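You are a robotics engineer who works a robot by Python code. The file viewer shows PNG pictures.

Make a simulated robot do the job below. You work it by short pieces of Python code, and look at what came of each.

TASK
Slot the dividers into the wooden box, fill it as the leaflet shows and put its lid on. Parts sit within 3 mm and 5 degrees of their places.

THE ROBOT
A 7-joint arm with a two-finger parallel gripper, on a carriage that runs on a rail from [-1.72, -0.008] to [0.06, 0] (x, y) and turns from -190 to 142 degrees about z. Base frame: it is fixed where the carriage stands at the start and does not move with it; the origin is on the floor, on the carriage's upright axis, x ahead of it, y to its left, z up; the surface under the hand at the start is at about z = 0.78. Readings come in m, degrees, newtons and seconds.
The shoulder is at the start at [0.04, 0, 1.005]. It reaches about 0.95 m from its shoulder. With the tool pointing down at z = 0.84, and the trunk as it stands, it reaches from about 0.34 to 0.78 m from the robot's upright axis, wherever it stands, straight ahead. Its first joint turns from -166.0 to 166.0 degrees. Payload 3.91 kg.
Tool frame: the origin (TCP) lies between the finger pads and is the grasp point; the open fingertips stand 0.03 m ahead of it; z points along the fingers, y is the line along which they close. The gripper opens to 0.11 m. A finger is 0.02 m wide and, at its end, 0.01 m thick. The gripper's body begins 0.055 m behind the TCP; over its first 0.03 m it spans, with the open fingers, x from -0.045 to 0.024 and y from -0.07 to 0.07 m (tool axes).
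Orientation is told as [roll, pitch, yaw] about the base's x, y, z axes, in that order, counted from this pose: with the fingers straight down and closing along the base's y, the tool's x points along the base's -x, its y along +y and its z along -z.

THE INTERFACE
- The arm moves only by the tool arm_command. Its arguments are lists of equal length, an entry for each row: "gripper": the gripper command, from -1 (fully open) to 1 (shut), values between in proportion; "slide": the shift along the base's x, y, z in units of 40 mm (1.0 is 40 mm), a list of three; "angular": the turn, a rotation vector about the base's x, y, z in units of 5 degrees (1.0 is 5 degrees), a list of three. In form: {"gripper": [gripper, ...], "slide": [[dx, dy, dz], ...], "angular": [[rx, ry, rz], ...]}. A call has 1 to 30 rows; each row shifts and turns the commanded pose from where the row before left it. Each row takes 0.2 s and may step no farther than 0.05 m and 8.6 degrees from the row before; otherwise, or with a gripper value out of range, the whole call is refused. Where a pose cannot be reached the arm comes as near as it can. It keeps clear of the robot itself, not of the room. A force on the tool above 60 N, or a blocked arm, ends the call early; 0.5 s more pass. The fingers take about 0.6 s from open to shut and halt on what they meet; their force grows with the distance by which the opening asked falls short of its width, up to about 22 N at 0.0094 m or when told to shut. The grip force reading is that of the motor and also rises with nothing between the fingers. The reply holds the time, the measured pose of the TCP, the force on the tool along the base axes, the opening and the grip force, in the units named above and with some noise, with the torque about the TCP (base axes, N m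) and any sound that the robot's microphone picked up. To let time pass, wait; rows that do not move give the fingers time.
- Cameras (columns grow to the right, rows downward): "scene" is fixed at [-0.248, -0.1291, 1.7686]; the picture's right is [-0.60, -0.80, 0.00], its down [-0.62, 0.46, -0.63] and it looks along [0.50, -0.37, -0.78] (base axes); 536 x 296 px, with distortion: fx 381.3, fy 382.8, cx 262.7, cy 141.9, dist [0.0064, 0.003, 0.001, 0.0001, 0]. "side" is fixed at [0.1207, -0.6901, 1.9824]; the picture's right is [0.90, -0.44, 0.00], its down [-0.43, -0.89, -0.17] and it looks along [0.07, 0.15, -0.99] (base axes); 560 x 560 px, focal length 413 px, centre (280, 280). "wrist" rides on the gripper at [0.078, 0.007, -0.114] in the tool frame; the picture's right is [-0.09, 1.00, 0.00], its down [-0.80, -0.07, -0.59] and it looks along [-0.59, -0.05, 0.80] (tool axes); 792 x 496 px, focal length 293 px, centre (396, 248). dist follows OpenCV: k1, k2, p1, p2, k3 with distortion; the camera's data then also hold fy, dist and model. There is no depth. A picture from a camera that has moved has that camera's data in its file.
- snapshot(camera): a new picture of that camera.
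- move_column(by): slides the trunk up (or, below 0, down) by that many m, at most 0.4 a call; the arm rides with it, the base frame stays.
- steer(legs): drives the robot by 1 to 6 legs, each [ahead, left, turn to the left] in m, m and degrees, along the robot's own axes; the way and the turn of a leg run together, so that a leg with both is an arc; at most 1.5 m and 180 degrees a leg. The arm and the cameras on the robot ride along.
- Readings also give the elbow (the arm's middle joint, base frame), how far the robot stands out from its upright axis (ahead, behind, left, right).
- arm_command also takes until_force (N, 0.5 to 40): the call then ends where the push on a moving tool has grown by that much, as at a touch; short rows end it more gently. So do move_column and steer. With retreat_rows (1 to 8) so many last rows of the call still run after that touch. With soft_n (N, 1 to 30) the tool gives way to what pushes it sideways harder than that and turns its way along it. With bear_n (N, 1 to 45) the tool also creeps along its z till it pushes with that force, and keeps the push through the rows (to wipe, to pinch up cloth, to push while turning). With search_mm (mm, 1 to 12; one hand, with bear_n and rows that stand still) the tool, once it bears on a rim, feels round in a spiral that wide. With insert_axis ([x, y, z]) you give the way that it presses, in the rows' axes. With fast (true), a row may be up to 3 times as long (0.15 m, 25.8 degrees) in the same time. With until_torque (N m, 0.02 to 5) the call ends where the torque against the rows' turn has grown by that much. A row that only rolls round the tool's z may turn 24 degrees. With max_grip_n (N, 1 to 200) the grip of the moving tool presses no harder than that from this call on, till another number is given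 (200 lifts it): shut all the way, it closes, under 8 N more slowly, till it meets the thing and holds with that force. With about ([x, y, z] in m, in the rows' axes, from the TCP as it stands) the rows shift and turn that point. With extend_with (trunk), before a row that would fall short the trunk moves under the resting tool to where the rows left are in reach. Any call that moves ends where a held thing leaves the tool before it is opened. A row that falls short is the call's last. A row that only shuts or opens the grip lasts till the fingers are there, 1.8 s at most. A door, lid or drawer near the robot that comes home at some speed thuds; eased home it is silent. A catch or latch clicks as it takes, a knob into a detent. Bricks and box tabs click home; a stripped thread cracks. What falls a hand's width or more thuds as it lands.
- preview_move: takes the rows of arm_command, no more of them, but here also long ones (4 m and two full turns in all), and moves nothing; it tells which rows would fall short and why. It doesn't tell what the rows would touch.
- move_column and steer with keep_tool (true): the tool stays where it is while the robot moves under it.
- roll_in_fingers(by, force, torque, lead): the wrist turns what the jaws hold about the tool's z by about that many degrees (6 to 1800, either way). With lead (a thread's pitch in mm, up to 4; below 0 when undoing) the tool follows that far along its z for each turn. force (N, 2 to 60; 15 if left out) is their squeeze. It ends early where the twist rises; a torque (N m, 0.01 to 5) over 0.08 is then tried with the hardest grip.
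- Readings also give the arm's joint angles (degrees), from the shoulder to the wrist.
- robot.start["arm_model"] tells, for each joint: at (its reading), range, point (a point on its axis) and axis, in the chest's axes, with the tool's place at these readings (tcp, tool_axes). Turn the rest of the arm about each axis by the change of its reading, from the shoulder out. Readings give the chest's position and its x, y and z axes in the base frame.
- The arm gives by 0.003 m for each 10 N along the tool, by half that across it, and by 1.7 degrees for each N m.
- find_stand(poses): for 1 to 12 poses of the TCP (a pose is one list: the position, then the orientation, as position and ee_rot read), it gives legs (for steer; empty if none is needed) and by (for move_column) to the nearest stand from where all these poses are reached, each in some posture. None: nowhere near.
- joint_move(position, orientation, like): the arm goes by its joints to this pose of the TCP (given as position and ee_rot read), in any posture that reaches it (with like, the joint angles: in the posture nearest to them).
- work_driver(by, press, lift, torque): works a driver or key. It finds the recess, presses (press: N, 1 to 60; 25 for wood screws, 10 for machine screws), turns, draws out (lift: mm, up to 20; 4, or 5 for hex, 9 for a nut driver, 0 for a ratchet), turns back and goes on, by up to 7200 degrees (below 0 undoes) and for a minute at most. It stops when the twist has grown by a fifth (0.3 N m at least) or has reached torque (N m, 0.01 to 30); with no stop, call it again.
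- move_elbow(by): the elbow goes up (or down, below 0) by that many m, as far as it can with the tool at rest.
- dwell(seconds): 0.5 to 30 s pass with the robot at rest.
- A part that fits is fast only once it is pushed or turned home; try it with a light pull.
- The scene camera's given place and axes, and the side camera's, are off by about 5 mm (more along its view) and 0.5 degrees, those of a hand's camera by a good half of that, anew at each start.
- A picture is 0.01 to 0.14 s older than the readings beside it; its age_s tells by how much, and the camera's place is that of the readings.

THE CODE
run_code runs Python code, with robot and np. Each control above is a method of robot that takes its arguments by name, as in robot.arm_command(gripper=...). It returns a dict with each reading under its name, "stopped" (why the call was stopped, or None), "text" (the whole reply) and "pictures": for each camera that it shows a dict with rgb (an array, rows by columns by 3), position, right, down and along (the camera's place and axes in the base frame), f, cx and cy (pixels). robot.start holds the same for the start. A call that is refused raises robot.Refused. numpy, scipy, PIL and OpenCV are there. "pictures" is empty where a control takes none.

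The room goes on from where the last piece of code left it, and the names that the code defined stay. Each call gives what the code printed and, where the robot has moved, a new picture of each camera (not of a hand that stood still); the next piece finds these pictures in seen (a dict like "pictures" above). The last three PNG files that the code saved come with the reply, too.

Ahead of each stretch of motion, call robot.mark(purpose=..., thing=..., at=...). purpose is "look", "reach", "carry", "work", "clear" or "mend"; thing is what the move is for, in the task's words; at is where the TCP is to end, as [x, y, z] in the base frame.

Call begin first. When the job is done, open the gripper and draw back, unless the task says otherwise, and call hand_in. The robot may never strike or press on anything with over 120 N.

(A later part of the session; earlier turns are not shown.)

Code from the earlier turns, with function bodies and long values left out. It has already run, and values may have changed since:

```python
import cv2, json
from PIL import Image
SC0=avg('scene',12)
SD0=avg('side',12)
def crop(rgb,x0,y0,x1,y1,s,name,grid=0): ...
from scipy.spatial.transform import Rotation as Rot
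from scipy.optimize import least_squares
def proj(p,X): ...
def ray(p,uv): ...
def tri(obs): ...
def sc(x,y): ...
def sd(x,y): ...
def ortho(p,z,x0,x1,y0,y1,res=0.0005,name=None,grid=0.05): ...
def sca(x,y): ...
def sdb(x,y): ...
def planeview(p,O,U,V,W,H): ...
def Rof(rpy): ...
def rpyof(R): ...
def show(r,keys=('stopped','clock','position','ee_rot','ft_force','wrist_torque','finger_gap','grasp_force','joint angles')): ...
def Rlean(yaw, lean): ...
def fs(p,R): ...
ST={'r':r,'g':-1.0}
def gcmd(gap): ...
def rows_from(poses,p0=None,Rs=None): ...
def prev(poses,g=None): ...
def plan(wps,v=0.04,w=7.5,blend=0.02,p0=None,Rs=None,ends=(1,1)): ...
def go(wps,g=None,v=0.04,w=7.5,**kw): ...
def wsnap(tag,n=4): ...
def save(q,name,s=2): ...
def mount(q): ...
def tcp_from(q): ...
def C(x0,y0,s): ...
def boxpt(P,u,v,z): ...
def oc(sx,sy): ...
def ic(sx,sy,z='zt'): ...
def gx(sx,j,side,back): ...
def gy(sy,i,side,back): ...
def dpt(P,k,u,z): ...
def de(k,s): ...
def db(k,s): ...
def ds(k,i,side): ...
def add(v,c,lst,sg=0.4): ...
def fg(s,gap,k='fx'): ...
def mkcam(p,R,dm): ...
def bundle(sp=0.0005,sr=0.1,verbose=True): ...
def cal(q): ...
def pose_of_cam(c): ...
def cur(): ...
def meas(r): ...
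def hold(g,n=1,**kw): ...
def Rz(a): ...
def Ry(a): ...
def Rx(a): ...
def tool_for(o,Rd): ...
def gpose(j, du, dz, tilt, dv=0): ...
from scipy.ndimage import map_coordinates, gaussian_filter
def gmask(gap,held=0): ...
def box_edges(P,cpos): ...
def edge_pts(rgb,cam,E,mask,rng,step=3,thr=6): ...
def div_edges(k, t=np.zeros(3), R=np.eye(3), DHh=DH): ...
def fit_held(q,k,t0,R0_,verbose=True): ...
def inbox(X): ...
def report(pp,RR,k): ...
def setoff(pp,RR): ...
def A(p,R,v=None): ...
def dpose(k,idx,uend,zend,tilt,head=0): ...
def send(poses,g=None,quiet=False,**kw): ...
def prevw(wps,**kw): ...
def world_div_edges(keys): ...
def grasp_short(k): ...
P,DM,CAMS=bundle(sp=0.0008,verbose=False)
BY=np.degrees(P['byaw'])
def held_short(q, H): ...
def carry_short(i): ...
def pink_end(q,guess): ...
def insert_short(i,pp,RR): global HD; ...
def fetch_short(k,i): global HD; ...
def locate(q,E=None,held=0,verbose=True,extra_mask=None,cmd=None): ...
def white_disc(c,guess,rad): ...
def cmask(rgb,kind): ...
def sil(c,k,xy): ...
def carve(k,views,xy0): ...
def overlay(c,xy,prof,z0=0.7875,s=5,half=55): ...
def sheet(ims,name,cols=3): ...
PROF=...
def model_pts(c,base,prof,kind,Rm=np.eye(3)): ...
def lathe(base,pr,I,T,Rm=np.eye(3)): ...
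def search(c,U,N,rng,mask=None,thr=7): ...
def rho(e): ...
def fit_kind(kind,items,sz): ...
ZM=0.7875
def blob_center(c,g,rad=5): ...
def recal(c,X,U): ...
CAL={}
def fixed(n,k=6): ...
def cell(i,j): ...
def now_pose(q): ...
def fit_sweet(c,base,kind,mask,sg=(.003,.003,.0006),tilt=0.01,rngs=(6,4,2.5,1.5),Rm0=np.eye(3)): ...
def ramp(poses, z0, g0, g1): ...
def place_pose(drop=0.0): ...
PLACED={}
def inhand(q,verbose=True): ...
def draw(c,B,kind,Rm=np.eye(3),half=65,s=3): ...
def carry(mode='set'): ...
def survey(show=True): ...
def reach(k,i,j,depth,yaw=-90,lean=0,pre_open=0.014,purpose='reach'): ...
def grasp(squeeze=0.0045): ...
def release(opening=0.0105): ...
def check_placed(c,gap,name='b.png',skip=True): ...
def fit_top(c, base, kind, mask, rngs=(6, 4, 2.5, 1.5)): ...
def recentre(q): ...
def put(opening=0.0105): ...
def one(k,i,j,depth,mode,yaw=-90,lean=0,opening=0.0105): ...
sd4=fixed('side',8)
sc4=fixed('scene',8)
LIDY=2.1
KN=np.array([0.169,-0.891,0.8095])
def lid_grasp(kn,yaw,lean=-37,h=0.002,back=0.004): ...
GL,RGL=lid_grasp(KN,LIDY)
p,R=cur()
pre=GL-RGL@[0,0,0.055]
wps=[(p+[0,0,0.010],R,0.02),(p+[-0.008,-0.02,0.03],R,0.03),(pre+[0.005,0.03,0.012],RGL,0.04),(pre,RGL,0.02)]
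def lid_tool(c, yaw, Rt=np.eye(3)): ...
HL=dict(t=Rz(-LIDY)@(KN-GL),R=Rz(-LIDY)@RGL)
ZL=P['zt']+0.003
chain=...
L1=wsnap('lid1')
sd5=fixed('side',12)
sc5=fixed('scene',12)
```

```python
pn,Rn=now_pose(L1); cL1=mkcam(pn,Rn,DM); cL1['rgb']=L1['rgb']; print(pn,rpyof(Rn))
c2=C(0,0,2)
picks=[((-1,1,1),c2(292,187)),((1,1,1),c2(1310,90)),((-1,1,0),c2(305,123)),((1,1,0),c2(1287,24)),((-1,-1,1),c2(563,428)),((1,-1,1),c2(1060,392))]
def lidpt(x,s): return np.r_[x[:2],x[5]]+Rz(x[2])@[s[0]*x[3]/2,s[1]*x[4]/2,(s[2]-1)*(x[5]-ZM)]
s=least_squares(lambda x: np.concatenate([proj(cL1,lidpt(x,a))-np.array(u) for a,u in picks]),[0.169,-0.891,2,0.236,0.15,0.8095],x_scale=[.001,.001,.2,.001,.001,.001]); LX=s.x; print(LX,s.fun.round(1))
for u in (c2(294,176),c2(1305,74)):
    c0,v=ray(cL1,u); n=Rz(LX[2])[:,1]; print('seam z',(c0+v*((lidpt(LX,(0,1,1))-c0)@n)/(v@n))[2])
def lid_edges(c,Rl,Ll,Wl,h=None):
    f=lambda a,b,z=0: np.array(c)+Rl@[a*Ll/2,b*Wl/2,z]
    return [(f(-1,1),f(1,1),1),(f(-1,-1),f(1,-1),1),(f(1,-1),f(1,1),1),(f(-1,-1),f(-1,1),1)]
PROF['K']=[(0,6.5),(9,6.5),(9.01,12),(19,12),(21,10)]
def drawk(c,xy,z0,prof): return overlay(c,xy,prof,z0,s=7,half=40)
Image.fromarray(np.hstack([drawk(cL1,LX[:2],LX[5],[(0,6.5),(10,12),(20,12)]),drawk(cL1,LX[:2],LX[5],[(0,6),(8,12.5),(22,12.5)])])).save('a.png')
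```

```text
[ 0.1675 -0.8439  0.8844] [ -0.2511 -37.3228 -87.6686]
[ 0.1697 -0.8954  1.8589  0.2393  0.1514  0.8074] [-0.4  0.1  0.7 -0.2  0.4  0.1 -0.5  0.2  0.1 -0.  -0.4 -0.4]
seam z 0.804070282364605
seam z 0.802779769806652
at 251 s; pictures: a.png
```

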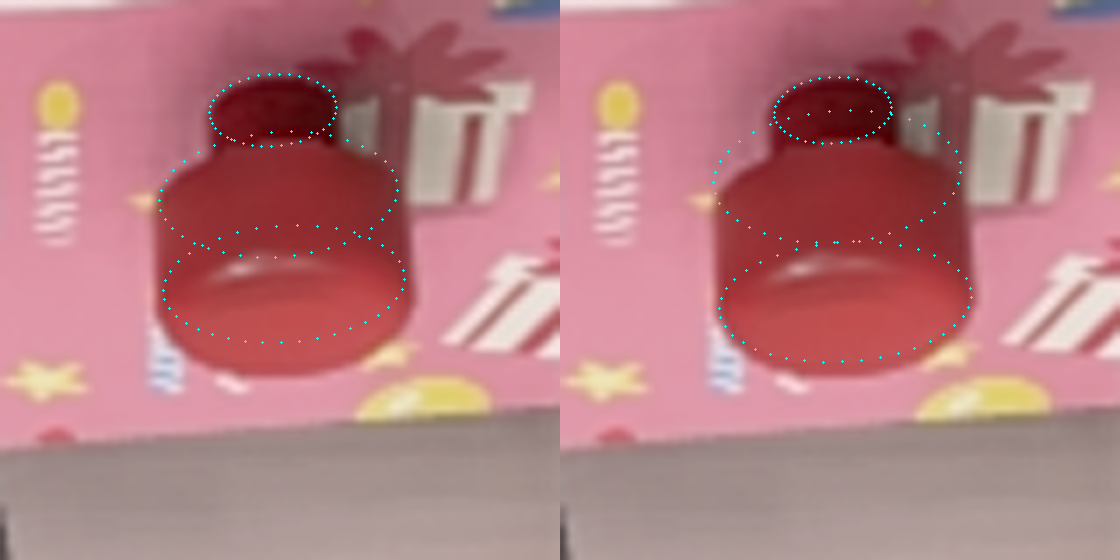

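```python
LIDY=1.9; KN=np.array([0.1698,-0.8937,0.8083])
GL,RGL=lid_grasp(KN,LIDY,h=0.007,back=0.003)
RGLc=Rot.from_rotvec(np.radians([0.35,-0.2,-0.05])).as_matrix()@RGL   # the arm's steady error, taken out
goal=GL+(cur()[0]-pn); print(goal)
t=prev([(goal,RGLc)]); print(t); assert 'every row' in t
robot.mark(purpose='reach',thing='lid',at=goal.round(4).tolist())
r=go([(goal,RGLc,0.013)])
L2=wsnap('lid2'); crop(L2['rgb'],0,0,792,330,2,'a.png',20); crop(L2['rgb'],320,130,480,290,6,'c.png',10)
```

```text
[ 0.1692 -0.8806  0.8463]
every row is in reach
t 252.4 pos [ 0.17   -0.8805  0.8459] err mm [ 0.8  0.1 -0.4] deg [-0.46  0.36  0.23] F [0.2, -0.2, 0.3] T [-0.01, 0.02, 0.02] gap 0.044 grip 0.0 q [23.1, 72.2, 15.3, 37.1, -25.7, 35.6, 16.2]
at 252 s; pictures: scene, wrist, side, a.png, c.png
```

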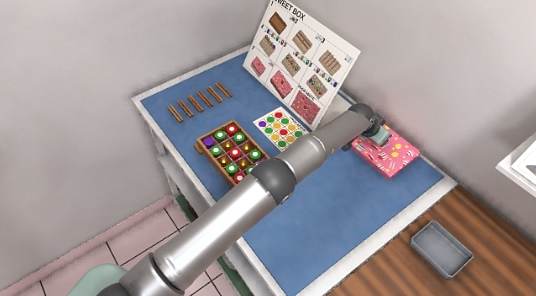

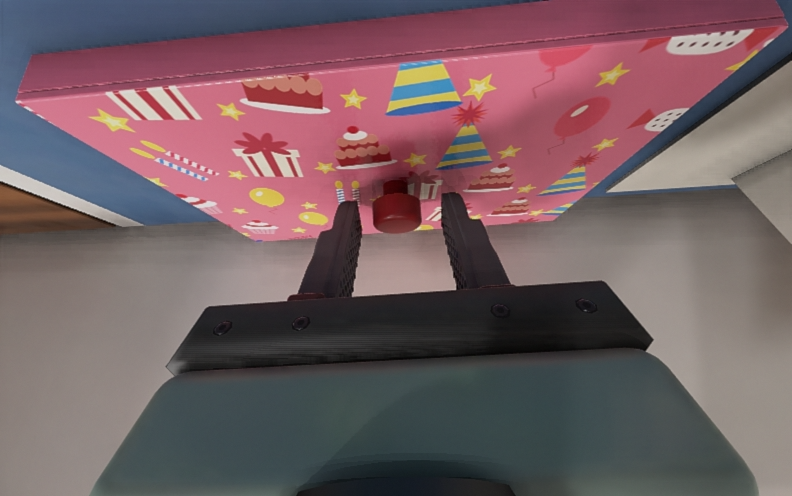

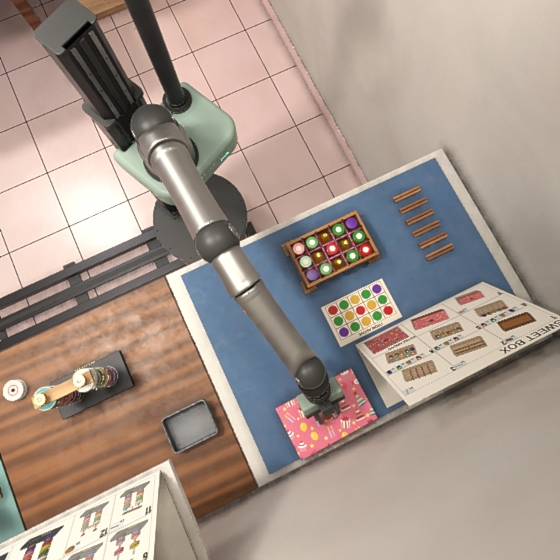

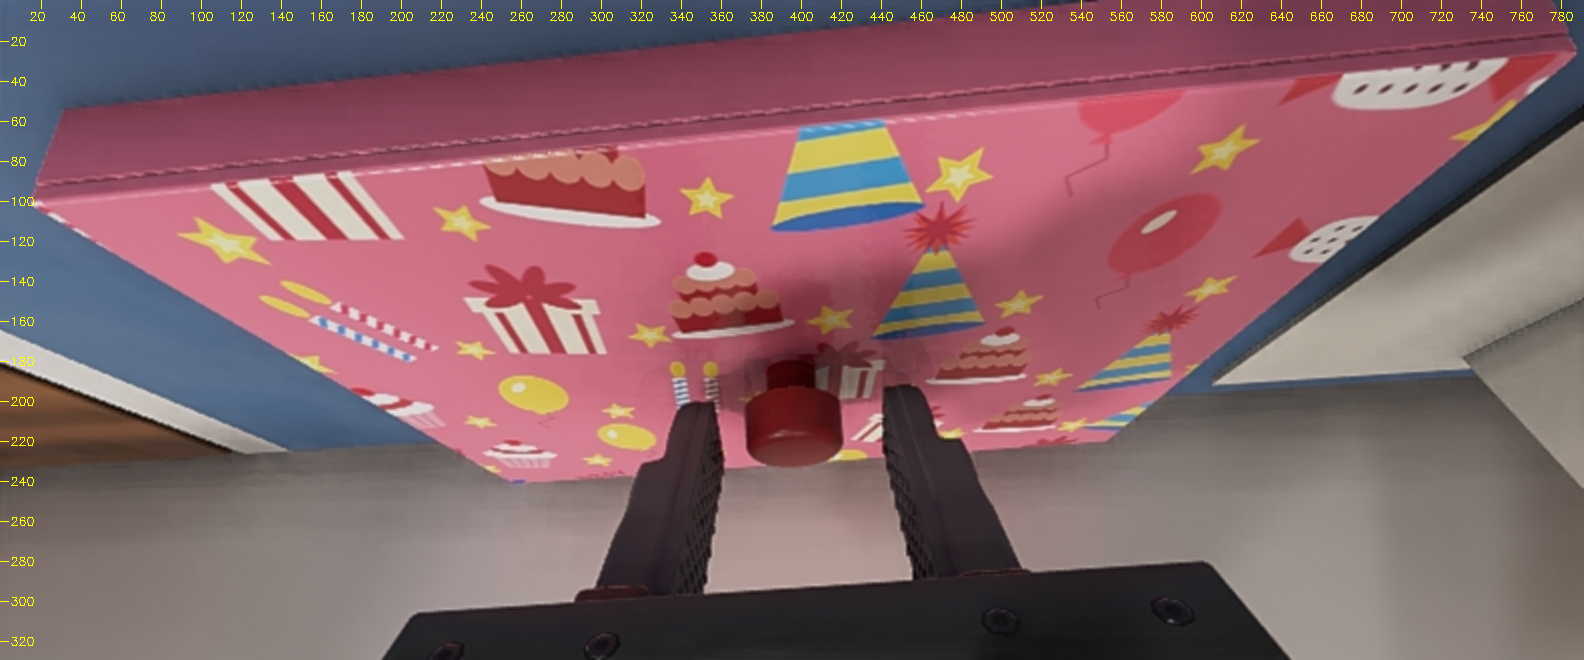

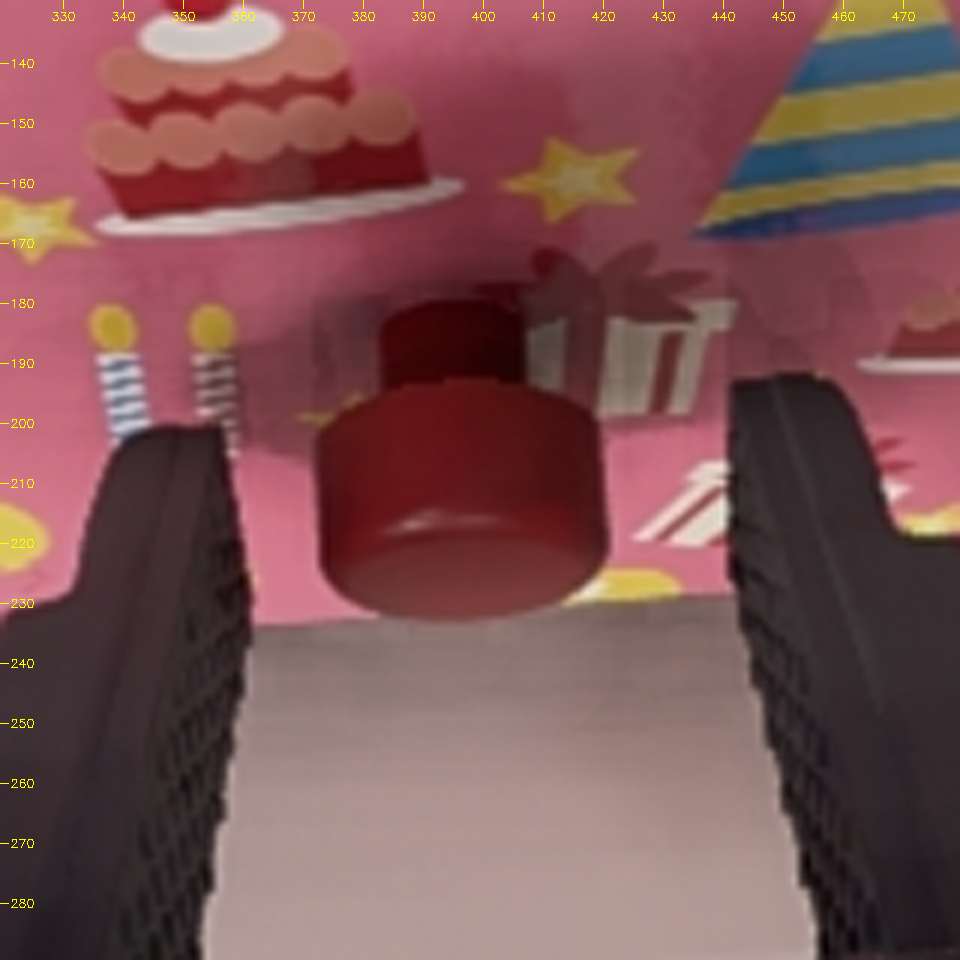

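```python
def lid_E(c,Rl,Ll,Wl,H,near=None):
    f=lambda a,b,z=0: np.array(c)+Rl@[a*Ll/2,b*Wl/2,z]
    E=[(f(-1,-1),f(1,-1),1),(f(1,-1),f(1,1),1),(f(-1,-1),f(-1,1),1),(f(-1,1),f(1,1),1)]
    if near: E=E[:3]+[(f(-1,1,-H),f(1,1,-H),1),(f(-1,1),f(-1,1,-H),1),(f(1,1),f(1,1,-H),1)]
    return E
def sil_E(cam,c,Rl,Ll,Wl,H):
    # outline of the lid as a block, seen from that camera
    V=np.array([[a,b,z] for a in (-1,1) for b in (-1,1) for z in (0,-1)],float); X=np.array(c)+(V*[Ll/2,Wl/2,H])@Rl.T
    h=cv2.convexHull(proj(cam,X).astype(np.float32),returnPoints=False).ravel()
    return [(V[h[i]],V[h[(i+1)%len(h)]]) for i in range(len(h))]
def lid_obs(cam,c,Rl,dims,mask,rng,step):
    Ll,Wl,H=dims; sc_=np.array([Ll/2,Wl/2,H]); Vs=[];Ns=[]
    for a,b in sil_E(cam,c,Rl,Ll,Wl,H):
        ua,ub=proj(cam,np.array(c)+(np.array([a,b])*sc_)@Rl.T); Lp=np.linalg.norm(ub-ua)
        if Lp<8: continue
        t=(ub-ua)/Lp
        for f in np.linspace(3/Lp,1-3/Lp,max(int(Lp/step),2)): Vs.append(a+(b-a)*f); Ns.append([-t[1],t[0]])
    Vs=np.array(Vs);Ns=np.array(Ns); U,ok=search(cam,proj(cam,np.array(c)+(Vs*sc_)@Rl.T),Ns,rng,mask,thr=10)
    return Vs[ok],Ns[ok],U[ok]
def lin(c):
    d=dict(c); d['sm']=gaussian_filter(c['rgb'].astype(float),(0.5,0.5,0)); return d
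pn2,Rn2=now_pose(L2); views=[(L1,pn,Rn),(L2,pn2,Rn2)]
fx_=[lin(dict(CAL['side'],rgb=sd4['rgb'])),lin(dict(CAL['scene'],rgb=sc4['rgb']))]
x0=np.array([0.1695,-0.8937,0.8083,1.9,0.238,0.151,0.02]); sg=np.array([.003,.003,.002,.5,.003,.003,.002]); y=np.zeros(7+12+6)
def un(y):
    x=x0+y[:7]*sg; cams=[]
    for i,(q,p_,R_) in enumerate(views):
        e=y[7+6*i:13+6*i]; c=mkcam(p_+e[:3]*.0007,Rot.from_rotvec(e[3:]*np.radians(.12)).as_matrix()@R_,DM); c['rgb']=q['rgb']; c['sm']=SM[i]; cams.append(c)
    for i,c in enumerate(fx_):
        d=dict(c); d['position']=c['position']+y[19+3*i:22+3*i]*.001; cams.append(d)
    return x,cams
SM=[lin(q)['sm'] for q,_,_ in views]
for rng in (6,4,2.5,1.5,1.5):
    x,cams=un(y); ob=[lid_obs(c,x[:3],Rz(x[3]),x[4:],gmask(0.046) if i<2 else None,rng if i<2 else 1.5,6 if i<2 else 2) for i,c in enumerate(cams)]
    def res(y,raw=False):
        x,cams=un(y); es=[((proj(c,x[:3]+(V*[x[4]/2,x[5]/2,x[6]])@Rz(x[3]).T)-U)*N).sum(1) for c,(V,N,U) in zip(cams,ob)]
        return es if raw else np.r_[rho(np.concatenate(es)/(0.3*rng/1.5))*0.5,y,(x[2]-x[6]-ZM)/0.0007]
    y=least_squares(res,y).x
x,cams=un(y); print(x,y[7:].round(1),[(len(e),np.median(abs(e)).round(2)) for e in res(y,True)])
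pg,Rg=pose_of_cam(cams[1]); print(pg,rpyof(Rg)); print('knob head middle in tool',Rg.T@(x[:3]+[0,0,0.018]-pg))
LD=x[4:].copy(); LXf=x.copy()
```

```text
[ 0.1691 -0.8924  0.8085  1.8229  0.2362  0.1494  0.0197] [-0.6  0.2 -1.   1.3 -0.  -0.3  0.8 -0.  -1.1  0.6 -0.1  0.4 -0.4 -0.2  0.2  0.1 -0.1  0.3] [(178, np.float64(0.11)), (216, np.float64(0.11)), (141, np.float64(0.13)), (85, np.float64(0.1))]
[ 0.1705 -0.8808  0.8449] [ -0.147  -37.0328 -87.7744]
knob head middle in tool [ 0.0018 -0.0018  0.0217]
at 252 s; pictures: none, as the robot has not moved
```

```python
p,R=cur(); p2=p+Rg@[0,-0.0018,0]
r=send([(p2,R)]*4,[ST['g'],ST['g'],1.0,1.0])
HL=dict(t=Rz(-LXf[3])@(LXf[:3]-(pg+Rg@[0,-0.0018,0])),R=Rz(-LXf[3])@Rg)
def held_lid(q,verbose=True):
    # the lid's pose in the tool frame, from its outline in the wrist picture
    global HL
    cam=lin(dict(mkcam(np.zeros(3),np.eye(3),DM),rgb=q['rgb'])); Rl0=HL['R'].T; c0=Rl0@HL['t']; y=np.zeros(6); sg=np.r_[.001,.001,.001,np.radians([1.5,.5,.7])]
    def un(y):
        e=y*sg; Rl=Rl0@Rot.from_rotvec(e[3:]).as_matrix(); k=np.array([0,0,.018]); return c0+Rl0@(k+e[:3])-Rl@k,Rl
    for rng in (8,5,3,1.5,1.5):
        c,Rl=un(y); V,N,U=lid_obs(cam,c,Rl,LD,gmask(q['gap']+.002),rng,6)
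        def res(y,raw=False):
            c,Rl=un(y); e=((proj(cam,c+(V*[LD[0]/2,LD[1]/2,LD[2]])@Rl.T)-U)*N).sum(1)
            return e if raw else np.r_[rho(e/(0.3*rng/1.5))*0.5,y]
        y=least_squares(res,y).x
    c,Rl=un(y); e=res(y,True); HL=dict(t=Rl.T@c,R=Rl.T)
    if verbose: print('lid in hand: shift mm',(y[:3]*sg[:3]*1000).round(2),'deg',np.degrees(y[3:]*sg[3:]).round(2),len(e),np.median(abs(e)).round(2))
L3=wsnap('lid3'); held_lid(L3)
assert 0.022<r['finger_gap']<0.028
robot.mark(purpose='carry',thing='lid',at=lid_tool([P['bx'],P['by'],P['zt']+0.004],180+BY)[0].round(4).tolist())
```

```text
t 253.4 pos [ 0.1693 -0.8808  0.8461] err mm [ 1.9 -0.2 -0.2] deg [-0.44  0.04 -0.23] F [-0.3, -0.3, 1.4] T [0.0, -0.08, 0.03] gap 0.0248 grip 22.3 q [23.1, 72.3, 15.3, 36.6, -25.5, 36.1, 16.4] ['mean force: [0.05, -0.13, 1.04]']
lid in hand: shift mm [-0.07  0.23 -0.68] deg [-0.17  0.27  0.16] 209 0.11
at 253 s; pictures: scene, wrist, side
```

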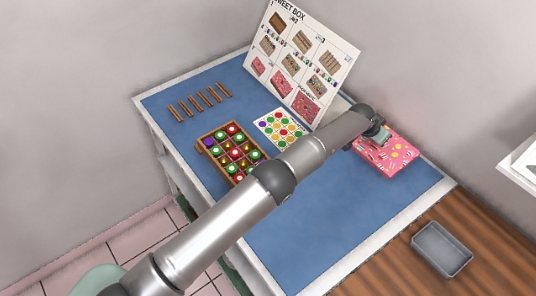

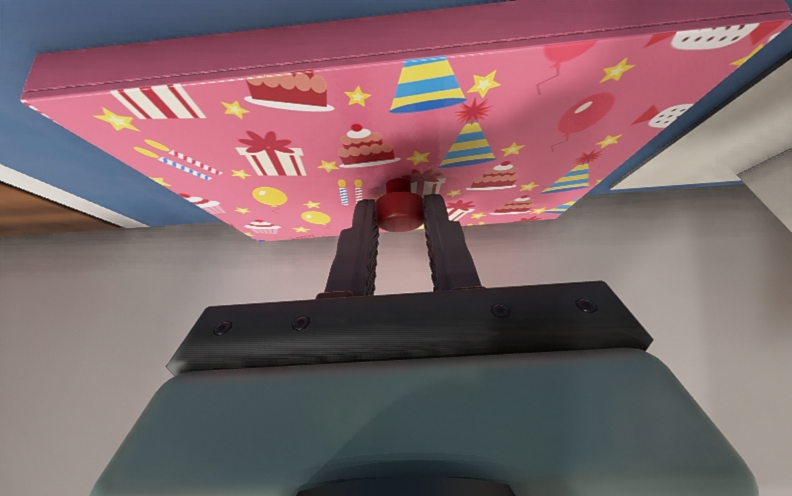

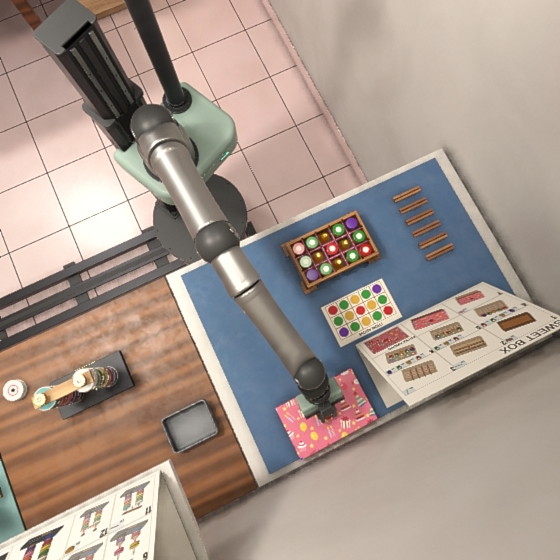

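```python
pa,Ra=pg+Rg@[0,-0.0018,0],Rg; setoff(pa,Ra)
LT=lambda c,yaw,v,Rt=np.eye(3): A(*lid_tool(c,yaw,Rt),v)
c0=LXf[:3]; y0=LXf[3]
wpsA=[LT(c0+[0,0.001,0.008],y0,0.006),LT(c0+[0,0.02,0.028],y0,0.018)]
wpsB=[LT([0.172,-0.81,0.868],y0+2,0.03),LT([0.19,-0.72,0.885],30,0.035),LT([0.25,-0.61,0.89],95,0.035),LT([0.345,-0.52,0.89],160,0.035),LT([P['bx'],P['by'],0.874],180+BY,0.02),LT([P['bx'],P['by'],P['zt']+LD[2]+0.007],180+BY,0.008)]
poses,_=plan(wpsA+wpsB,w=7); print(len(poses),prev(poses[::-1][::2][::-1]))
dmin=9
for p_,R_ in poses:
    Rl=R_@HL['R'].T; c=p_+Rl@HL['t']
    pts=[c+Rl@[a*LD[0]/2,b*LD[1]/2,-LD[2]] for a in np.linspace(-1,1,9) for b in (-1,1)]+[c+Rl@[a*LD[0]/2,b*LD[1]/2,-LD[2]] for b in np.linspace(-1,1,7) for a in (-1,1)]+[p_+R_@[0.09,0,-0.12],p_+R_@[0,0,-0.205]]
    for X in pts:
        yl=-0.765-(X[2]-0.79)*0.58; dmin=min(dmin,np.hypot(max(0.322-X[0],0),max(X[1]-yl,0)*0.86))
print('least distance to the leaflet',dmin)
r=go(wpsA)
L4=wsnap('lid4'); held_lid(L4)
```

```text
34 every row is in reach
least distance to the leaflet 0.00913765773990934
t 254.7 pos [ 0.1679 -0.8613  0.874 ] err mm [ 0.5 -0.4 -1. ] deg [-0.12  0.16  0.05] F [0.1, 0.4, -1.3] T [0.01, 0.01, -0.02] gap 0.0248 grip 22.5 q [24.1, 64.8, 14.5, 47.3, -25.3, 33.5, 18.5] 
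lid in hand: shift mm [-0.08  0.07 -0.06] deg [-0.08 -0.01  0.02] 204 0.13
at 255 s; pictures: scene, wrist, side
```

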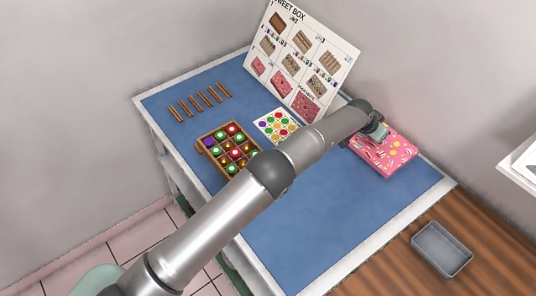

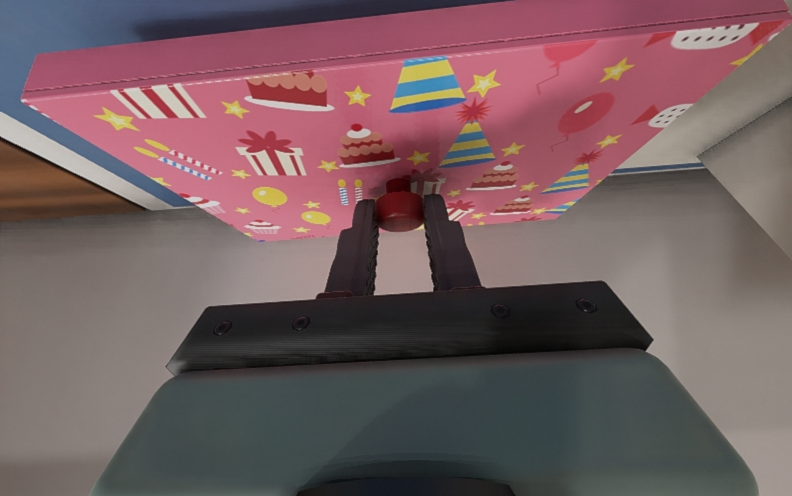

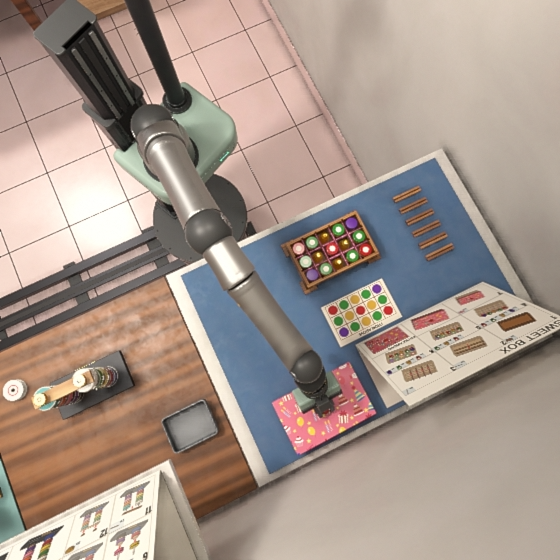

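```python
ST['op']=np.array([0,0.0005,0.001]); ST['oR']=np.eye(3)
wpsB=[LT([0.155,-0.80,0.868],y0+2,0.03),LT([0.165,-0.70,0.885],30,0.035),LT([0.24,-0.595,0.89],95,0.035),LT([0.345,-0.515,0.89],160,0.035),LT([P['bx'],P['by'],0.876],180+BY,0.02),LT([P['bx'],P['by'],P['zt']+LD[2]+0.007],180+BY,0.008)]
poses,_=plan(wpsB,w=7.5); t=prev(poses[::-1][::2][::-1]); print(len(poses),t)
ds_=[]
for p_,R_ in poses:
    Rl=R_@HL['R'].T; c=p_+Rl@HL['t']
    pts=[c+Rl@[a*LD[0]/2,b*LD[1]/2,-LD[2]] for a in np.linspace(-1,1,9) for b in (-1,1)]+[c+Rl@[a*LD[0]/2,b*LD[1]/2,-LD[2]] for b in np.linspace(-1,1,7) for a in (-1,1)]+[p_+R_@[0.09,0,-0.12],p_+R_@[0,0,-0.205]]
    ds_.append(min(np.hypot(max(0.322-X[0],0),max(X[1]+0.765+(X[2]-0.79)*0.58,0)*0.86) for X in pts))
print(np.round(ds_,3))
assert min(ds_)>0.028 and 'every row' in t
r=send(poses)
L5=wsnap('lid5'); held_lid(L5)
sd6=fixed('side',16); sc6=fixed('scene',16)
crop(sd6['rgb'],265,195,405,310,8,'a.png',10); crop(sc6['rgb'],180,100,300,210,8,'b.png',10)
```

```text
30 every row is in reach
[0.036 0.039 0.042 0.036 0.03  0.058 0.088 0.102 0.11  0.11  0.105 0.093 0.076 0.07  0.078 0.094 0.104 0.108 0.107 0.103 0.11  0.121 0.134 0.149
 0.165 0.181 0.185 0.185 0.182 0.18 ]
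t 261.0 pos [ 0.3869 -0.4987  0.8974] err mm [ 0.5  1.  -1.5] deg [ 0.52 -0.38 -0.08] F [0.1, -0.7, -0.6] T [0.01, 0.0, 0.0] gap 0.0248 grip 21.8 q [28.3, 77.0, 77.8, 64.6, -40.6, 103.7, -118.5] 
lid in hand: shift mm [ 0.14  0.11 -0.13] deg [-0.03 -0.   -0.03] 204 0.15
at 261 s; pictures: scene, wrist, side, a.png, b.png
```

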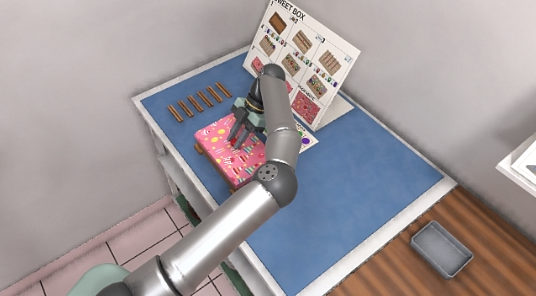

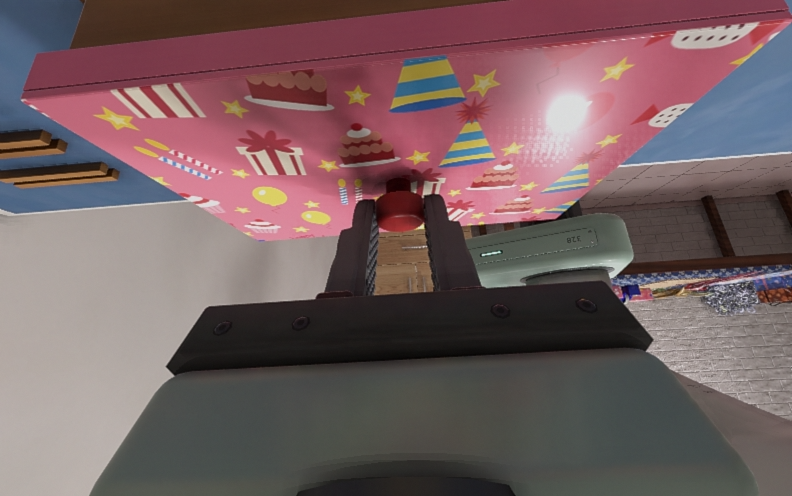

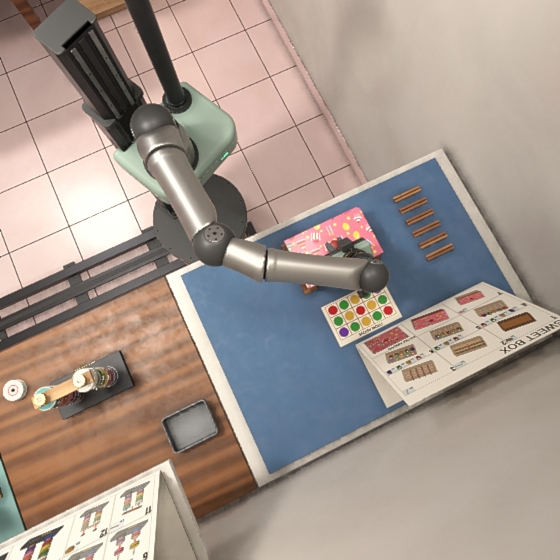

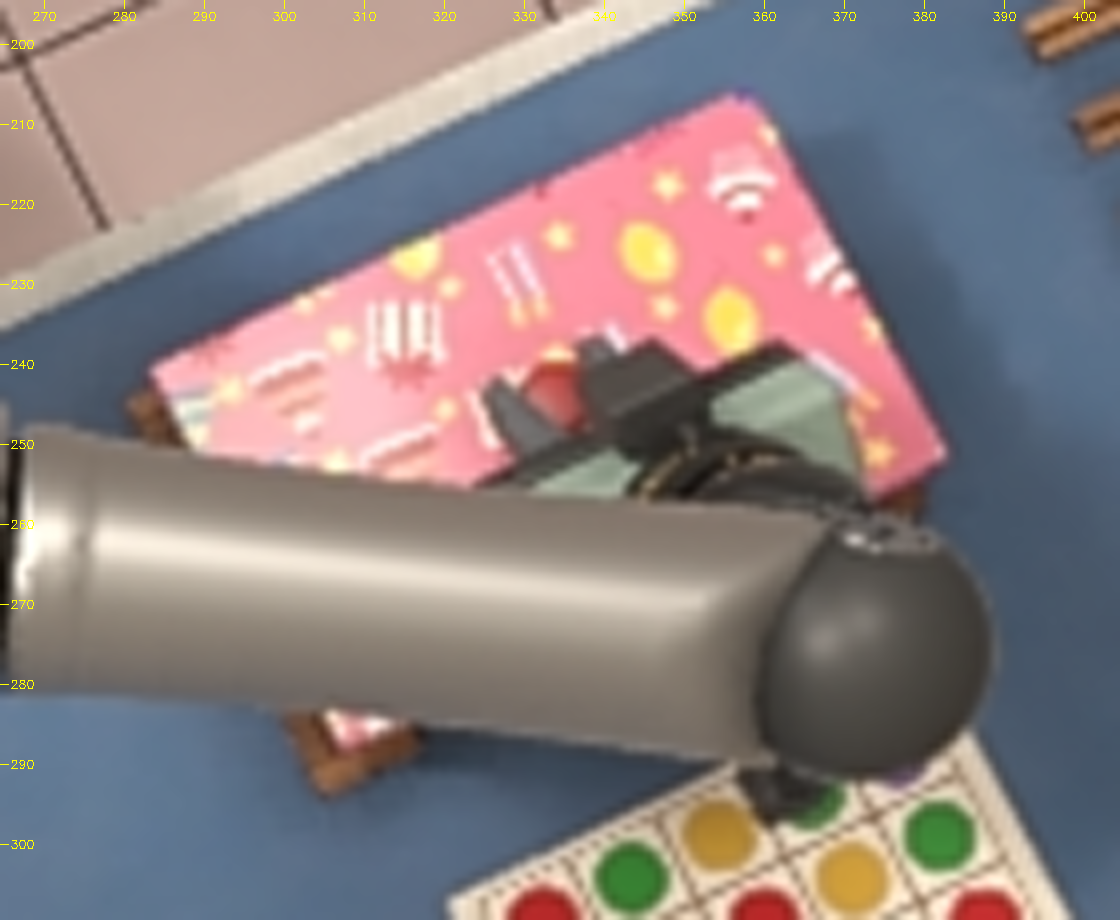

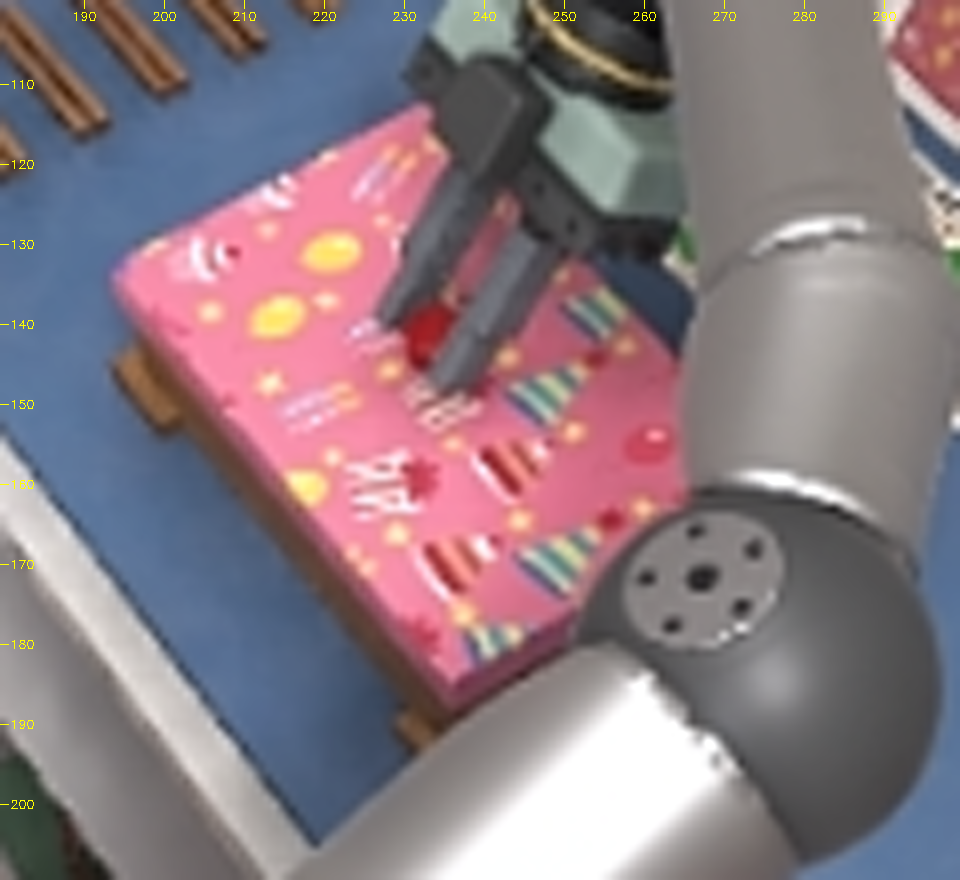

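```python
OFF={'G5':(0.55,-1.0),'G6':(-0.1,-0.2),'R2':(-0.9,-0.4),'R3':(0.55,1.1),'G4':(0.5,0.5),'G3':(0.95,-0.2),'G2':(-0.7,0.8),'G1':(0,-0.1),'R1':(0.4,0.2)}
def disc_c(c,g):
    u=proj(c,g); im=c['rgb'].astype(float).min(2)
    for it in range(4):
        x0,y0=int(round(u[0]))-5,int(round(u[1]))-5; w=im[y0:y0+11,x0:x0+11]; yy,xx=np.mgrid[y0:y0+11,x0:x0+11]; d=np.hypot(xx-u[0],yy-u[1])
        ring=np.median(w[(d>3.7)&(d<4.8)]); core=w[d<1.5].mean()
        if core-ring<60: return None
        ww=np.clip((w-ring)/(core-ring),0,1)*np.clip(4.3-d,0,1); u=np.array([(ww*xx).sum(),(ww*yy).sum()])/ww.sum()
    return u
CF={}
for nm,c,c0_ in (('side',sd5,SD0),('scene',sc5,SC0)):
    d=[]
    for k,o in OFF.items():
        X=cell(*PLACED[k][:2])+[o[0]/1000,o[1]/1000,0.038]; u=disc_c(c,X)
        if u is not None and np.linalg.norm(u-proj(c,X))<1: d.append(u-proj(c,X))
    print(nm,'discs',np.round(d,2).tolist(),np.mean(d,0))
    cc=lin(dict(c,rgb=c0_['rgb'])); V,N,U=lid_obs(cc,[P['bx'],P['by'],P['zt']],Rz(BY),(0.228,0.142,0.046),None,1.2,2)
    X=np.array([P['bx'],P['by'],P['zt']])+(V*[.114,.071,.046])@Rz(BY).T; e=((U-proj(cc,X))*N).sum(1)
    for lab,m in (('+x',(V[:,0]==1)&(V[:,2]==0)),('-x',(V[:,0]==-1)&(V[:,2]==0)),('+y',(V[:,1]==1)&(V[:,2]==0)),('-y',(V[:,1]==-1)&(V[:,2]==0))):
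        if m.sum()>3: print('  box top edge',lab,m.sum(),np.median(e[m]).round(2),N[m][0].round(2))
    CF[nm]=dict(CAL[nm],cx=CAL[nm]['cx']+np.mean(d,0)[0],cy=CAL[nm]['cy']+np.mean(d,0)[1])
def lid_now(q,sd_,sc_,masks,verbose=True):
    pn_,Rn_=now_pose(q); cams=[lin(dict(CF['side'],rgb=sd_['rgb'])),lin(dict(CF['scene'],rgb=sc_['rgb']))]; y=np.zeros(6)
    def un(y):
        p_=pn_+y[:3]*.001; R_=Rot.from_rotvec(y[3:]*np.radians(.15)).as_matrix()@Rn_; Rl=R_@HL['R'].T; return p_,R_,p_+Rl@HL['t'],Rl
    for rng in (2,1.5,1.2):
        p_,R_,c,Rl=un(y); ob=[lid_obs(cm,c,Rl,LD,m,rng,1.5) for cm,m in zip(cams,masks)]
        def res(y,raw=False):
            p_,R_,c,Rl=un(y); es=[((proj(cm,c+(V*[LD[0]/2,LD[1]/2,LD[2]])@Rl.T)-U)*N).sum(1) for cm,(V,N,U) in zip(cams,ob)]
            return es if raw else np.r_[rho(np.concatenate(es)/0.25)*0.5,y]
        y=least_squares(res,y).x
    p_,R_,c,Rl=un(y)
    for nm,e,(V,N,U) in zip(('side','scene'),res(y,True),ob):
        print(nm,[(lab,int(m.sum()),float(np.median(e[m]).round(2))) for lab,m in (('lx+',V[:,0]==1),('lx-',V[:,0]==-1),('ly+',V[:,1]==1),('ly-',V[:,1]==-1)) if m.sum()>3])
    print('pose shift',(y[:3]).round(2),y[3:].round(2)*.15); print('lid top middle in box mm',(inbox(c)*1000).round(2),'turn deg',np.degrees(Rot.from_matrix(Rl@Rz(180+BY).T).as_rotvec()).round(2))
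    return p_,R_
m1=np.ones((560,560),np.uint8); cv2.fillPoly(m1,[np.array([(260,245),(326,252),(360,236),(374,240),(376,258),(392,270),(390,300),(260,284)])],0)
m2=np.ones((296,536),np.uint8); cv2.fillPoly(m2,[np.array([(229,100),(300,100),(300,215),(215,215),(250,178),(263,160),(262,140),(249,133),(229,114)])],0)
pl,Rl_=lid_now(L5,sd6,sc6,(m1,m2))
# wrist check: holders and the box's far wall corner
cw=mkcam(pl,Rl_,DM); cw['rgb']=L5['rgb']; im=cv2.resize(L5['rgb'][:200,:200],None,fx=5,fy=5,interpolation=cv2.INTER_CUBIC); im=np.clip(255*(im/255.)**0.7,0,255).astype(np.uint8)
pts=[boxpt(P,0.114,-0.071,z) for z in np.linspace(0.79,0.834,23)]+[dpt(P,k,u,0.7972)+[0,v,0] for k in ('S1','S2') for u in np.linspace(-.045,.045,10) for v in (-.0075,.0075)]
for a in (proj(cw,np.array(pts))+.5)*5: cv2.circle(im,(int(a[0]),int(a[1])),1,(0,255,255),-1)
Image.fromarray(im).save('a.png')
```

```text
side discs [[0.0, 0.07], [0.15, -0.1], [0.24, -0.15], [0.13, -0.1], [0.21, -0.18], [0.11, -0.11], [-0.1, 0.23]] [ 0.1064 -0.0483]
  box top edge +x 24 -0.2 [-0.88  0.47]
  box top edge +y 35 -0.32 [0.42 0.91]
scene discs [[-0.16, 0.03], [-0.31, 0.04], [-0.25, -0.0], [-0.29, -0.02], [-0.39, -0.05], [0.08, 0.39]] [-0.22    0.0658]
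  box top edge -y 22 -0.06 [-0.73  0.68]
side [('lx-', 34, 0.04), ('ly-', 54, 0.01)]
scene [('lx+', 5, 1.02), ('lx-', 28, -0.08), ('ly-', 8, -0.24)]
pose shift [-0.43 -0.81 -0.42] [-0.03    0.036   0.0855]
lid top middle in box mm [-0.03  0.11 26.5 ] turn deg [ 0.45 -0.32  0.01]
at 261 s; pictures: a.png
```

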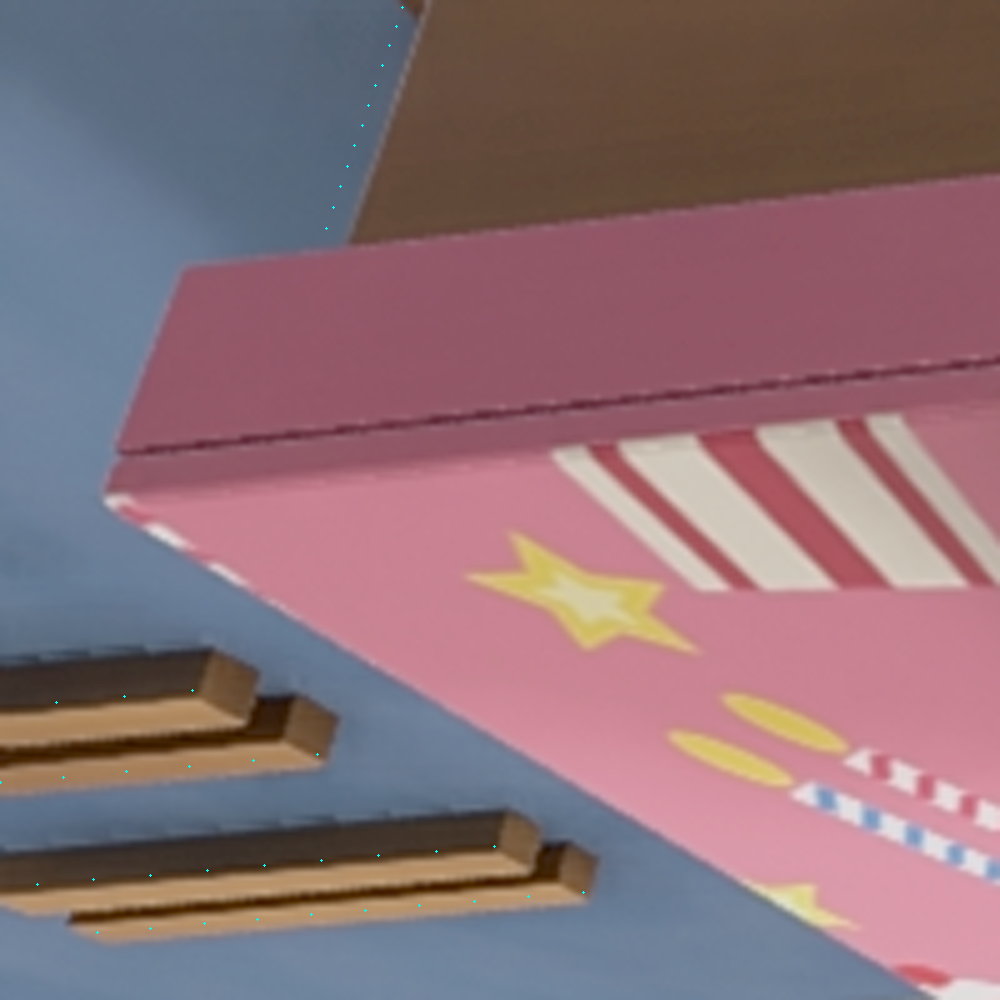

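```python
import inspect
print(P); print(HL); print(LD); print(pl, Rl_); print(ST)
w = robot.snapshot(camera='wrist')
from PIL import Image
print(w.keys())
im = w['pictures']['wrist']['rgb']
Image.fromarray(im).resize((1584,992), Image.LANCZOS).save('w_now.png')
s = robot.snapshot(camera='side')['pictures']['side']['rgb']
Image.fromarray(s).resize((1120,1120), Image.LANCZOS).save('s_now.png')
c = robot.snapshot(camera='scene')['pictures']['scene']['rgb']
Image.fromarray(c).resize((1608,888), Image.LANCZOS).save('c_now.png')
```

```text
{'bx': np.float64(0.38640900604436185), 'by': np.float64(-0.48895092200089896), 'byaw': np.float64(0.004677422244484674), 'zt': np.float64(0.8339408990682056), 'L': np.float64(0.22801415859248844), 'W': np.float64(0.141960077784494), 't': np.float64(0.008100706708829881), 'px': np.float64(0.04303033569390882), 'py': np.float64(0.042998125560097675), 'm': np.float64(0.006469717856418983), 'd': np.float64(0.0029498808328027822), 'zf': np.float64(0.7935940159440565), 'dzt': np.float64(0.8136480655268207), 'dzb': np.float64(0.7893027529382627), 'LL': np.float64(0.21696563314995748), 'LS': np.float64(0.13112683264093022), 'sm': np.float64(0.006513172183224921), 'ch': np.float64(0.00013391713376106787), 'fx': np.float64(0.008847445412329832), 'fz': np.float64(0.029687313749217077), 'fx2': np.float64(-0.010198062466980663), 'fy': np.float64(0.0008375961392904217), 'S1x': np.float64(0.676548015177604), 'S1y': np.float64(-0.4276702888236546), 'S1a': np.float64(0.0022483247637724085), 'S2x': np.float64(0.6767058949328303), 'S2y': np.float64(-0.4678252841151942), 'S2a': np.float64(0.0019364492427098698), 'S3x': np.float64(0.6768381180033625), 'S3y': np.float64(-0.5077725126429443), 'S3a': np.float64(0.0027962164730775973), 'S4x': np.float64(0.6769647035295306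), 'S4y': np.float64(-0.5477386720293567), 'S4a': np.float64(0.0025061192000881295), 'L1x': np.float64(0.6771033877596982), 'L1y': np.float64(-0.5878141393546182), 'L1a': np.float64(0.004242493788616216), 'L2x': np.float64(0.6772793790696254), 'L2y': np.float64(-0.6277199957297225), 'L2a': np.float64(0.003977306656340344)}
{'t': array([ 0.0001, -0.0111, -0.0374]), 'R': array([[-0.0007,  1.    ,  0.0037],
       [ 0.8012,  0.0028, -0.5984],
       [-0.5984,  0.0025, -0.8012]])}
[0.2362 0.1494 0.0197]
[ 0.3863 -0.5002  0.8977] [[ 0.0081 -1.     -0.0021]
 [-0.7965 -0.0077  0.6046]
 [-0.6046 -0.0032 -0.7965]]
{'r': {'stopped': None, 'text': "clock: 261.0\nposition: [0.3869, -0.4987, 0.8974]\nee_rot: [-0.3, -37.3, 90.5]\nft_force: [0.1, -0.7, -0.6]\nwrist_torque: [0.01, 0.0, 0.0]\nfinger_gap: 0.0248\ngrasp_force: 21.8\njoint angles: [28.3, 77.0, 77.8, 64.6, -40.6, 103.7, -118.5]\nelbow: [0.0957, -0.4087, 1.0826]\njoints allow a turn about the tool's z of: [330.0, -60.0]\ntrunk travel left (down, up): [-0.449, 0.141]\nrobot x, y, heading: [0.0625, -0.0012, -64.6]\nstands out: [0.769, 0.951, 0.238, 1.854]\nchest position: [0.0608, -0.0012, 1.0056]\nchest axes: [[0.4282, -0.9037, -0.0001], [0.9037, 0.4282, 0.0001], [0.0, -0.0001, 1.0]]", 'clock': 261.0, 'position': [0.3869, -0.4987, 0.8974], 'ee_rot': [-0.3, -37.3, 90.5], 'ft_force': [0.1, -0.7, -0.6], 'wrist_torque': [0.01, 0.0, 0.0], 'finger_gap': 0.0248, 'grasp_force': 21.8, 'joint angles': [28.3, 77.0, 77.8, 64.6, -40.6, 103.7, -118.5], 'elbow': [0.0957, -0.4087, 1.0826], "joints allow a turn about the tool's z of": [330.0, -60.0], 'trunk travel left (down, up)': [-0.449, 0.141], 'robot x, y, heading': [0.0625, -0.0012, -64.6], 'stands out': [0.769, 0.951, 0.238, 1.854], 'chest position': [0.0608, -0.0012, 1.0056], 'chest axes':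 [[0.4282, -0.9037, -0.0001], [0.9037, 0.4282, 0.0001], [0.0, -0.0001, 1.0]], 'pictures': {}}, 'g': 1.0, 'p': array([ 0.3864, -0.4997,  0.8989]), 'R': array([[ 0.004 , -1.    , -0.0063],
       [-0.8009, -0.007 ,  0.5988],
       [-0.5988,  0.0026, -0.8009]]), 'op': array([0.    , 0.0005, 0.001 ]), 'oR': array([[1., 0., 0.],
       [0., 1., 0.],
       [0., 0., 1.]])}
dict_keys(['stopped', 'text', 'taken', 'pictures'])
at 261 s; pictures: w_now.png, s_now.png, c_now.png
```

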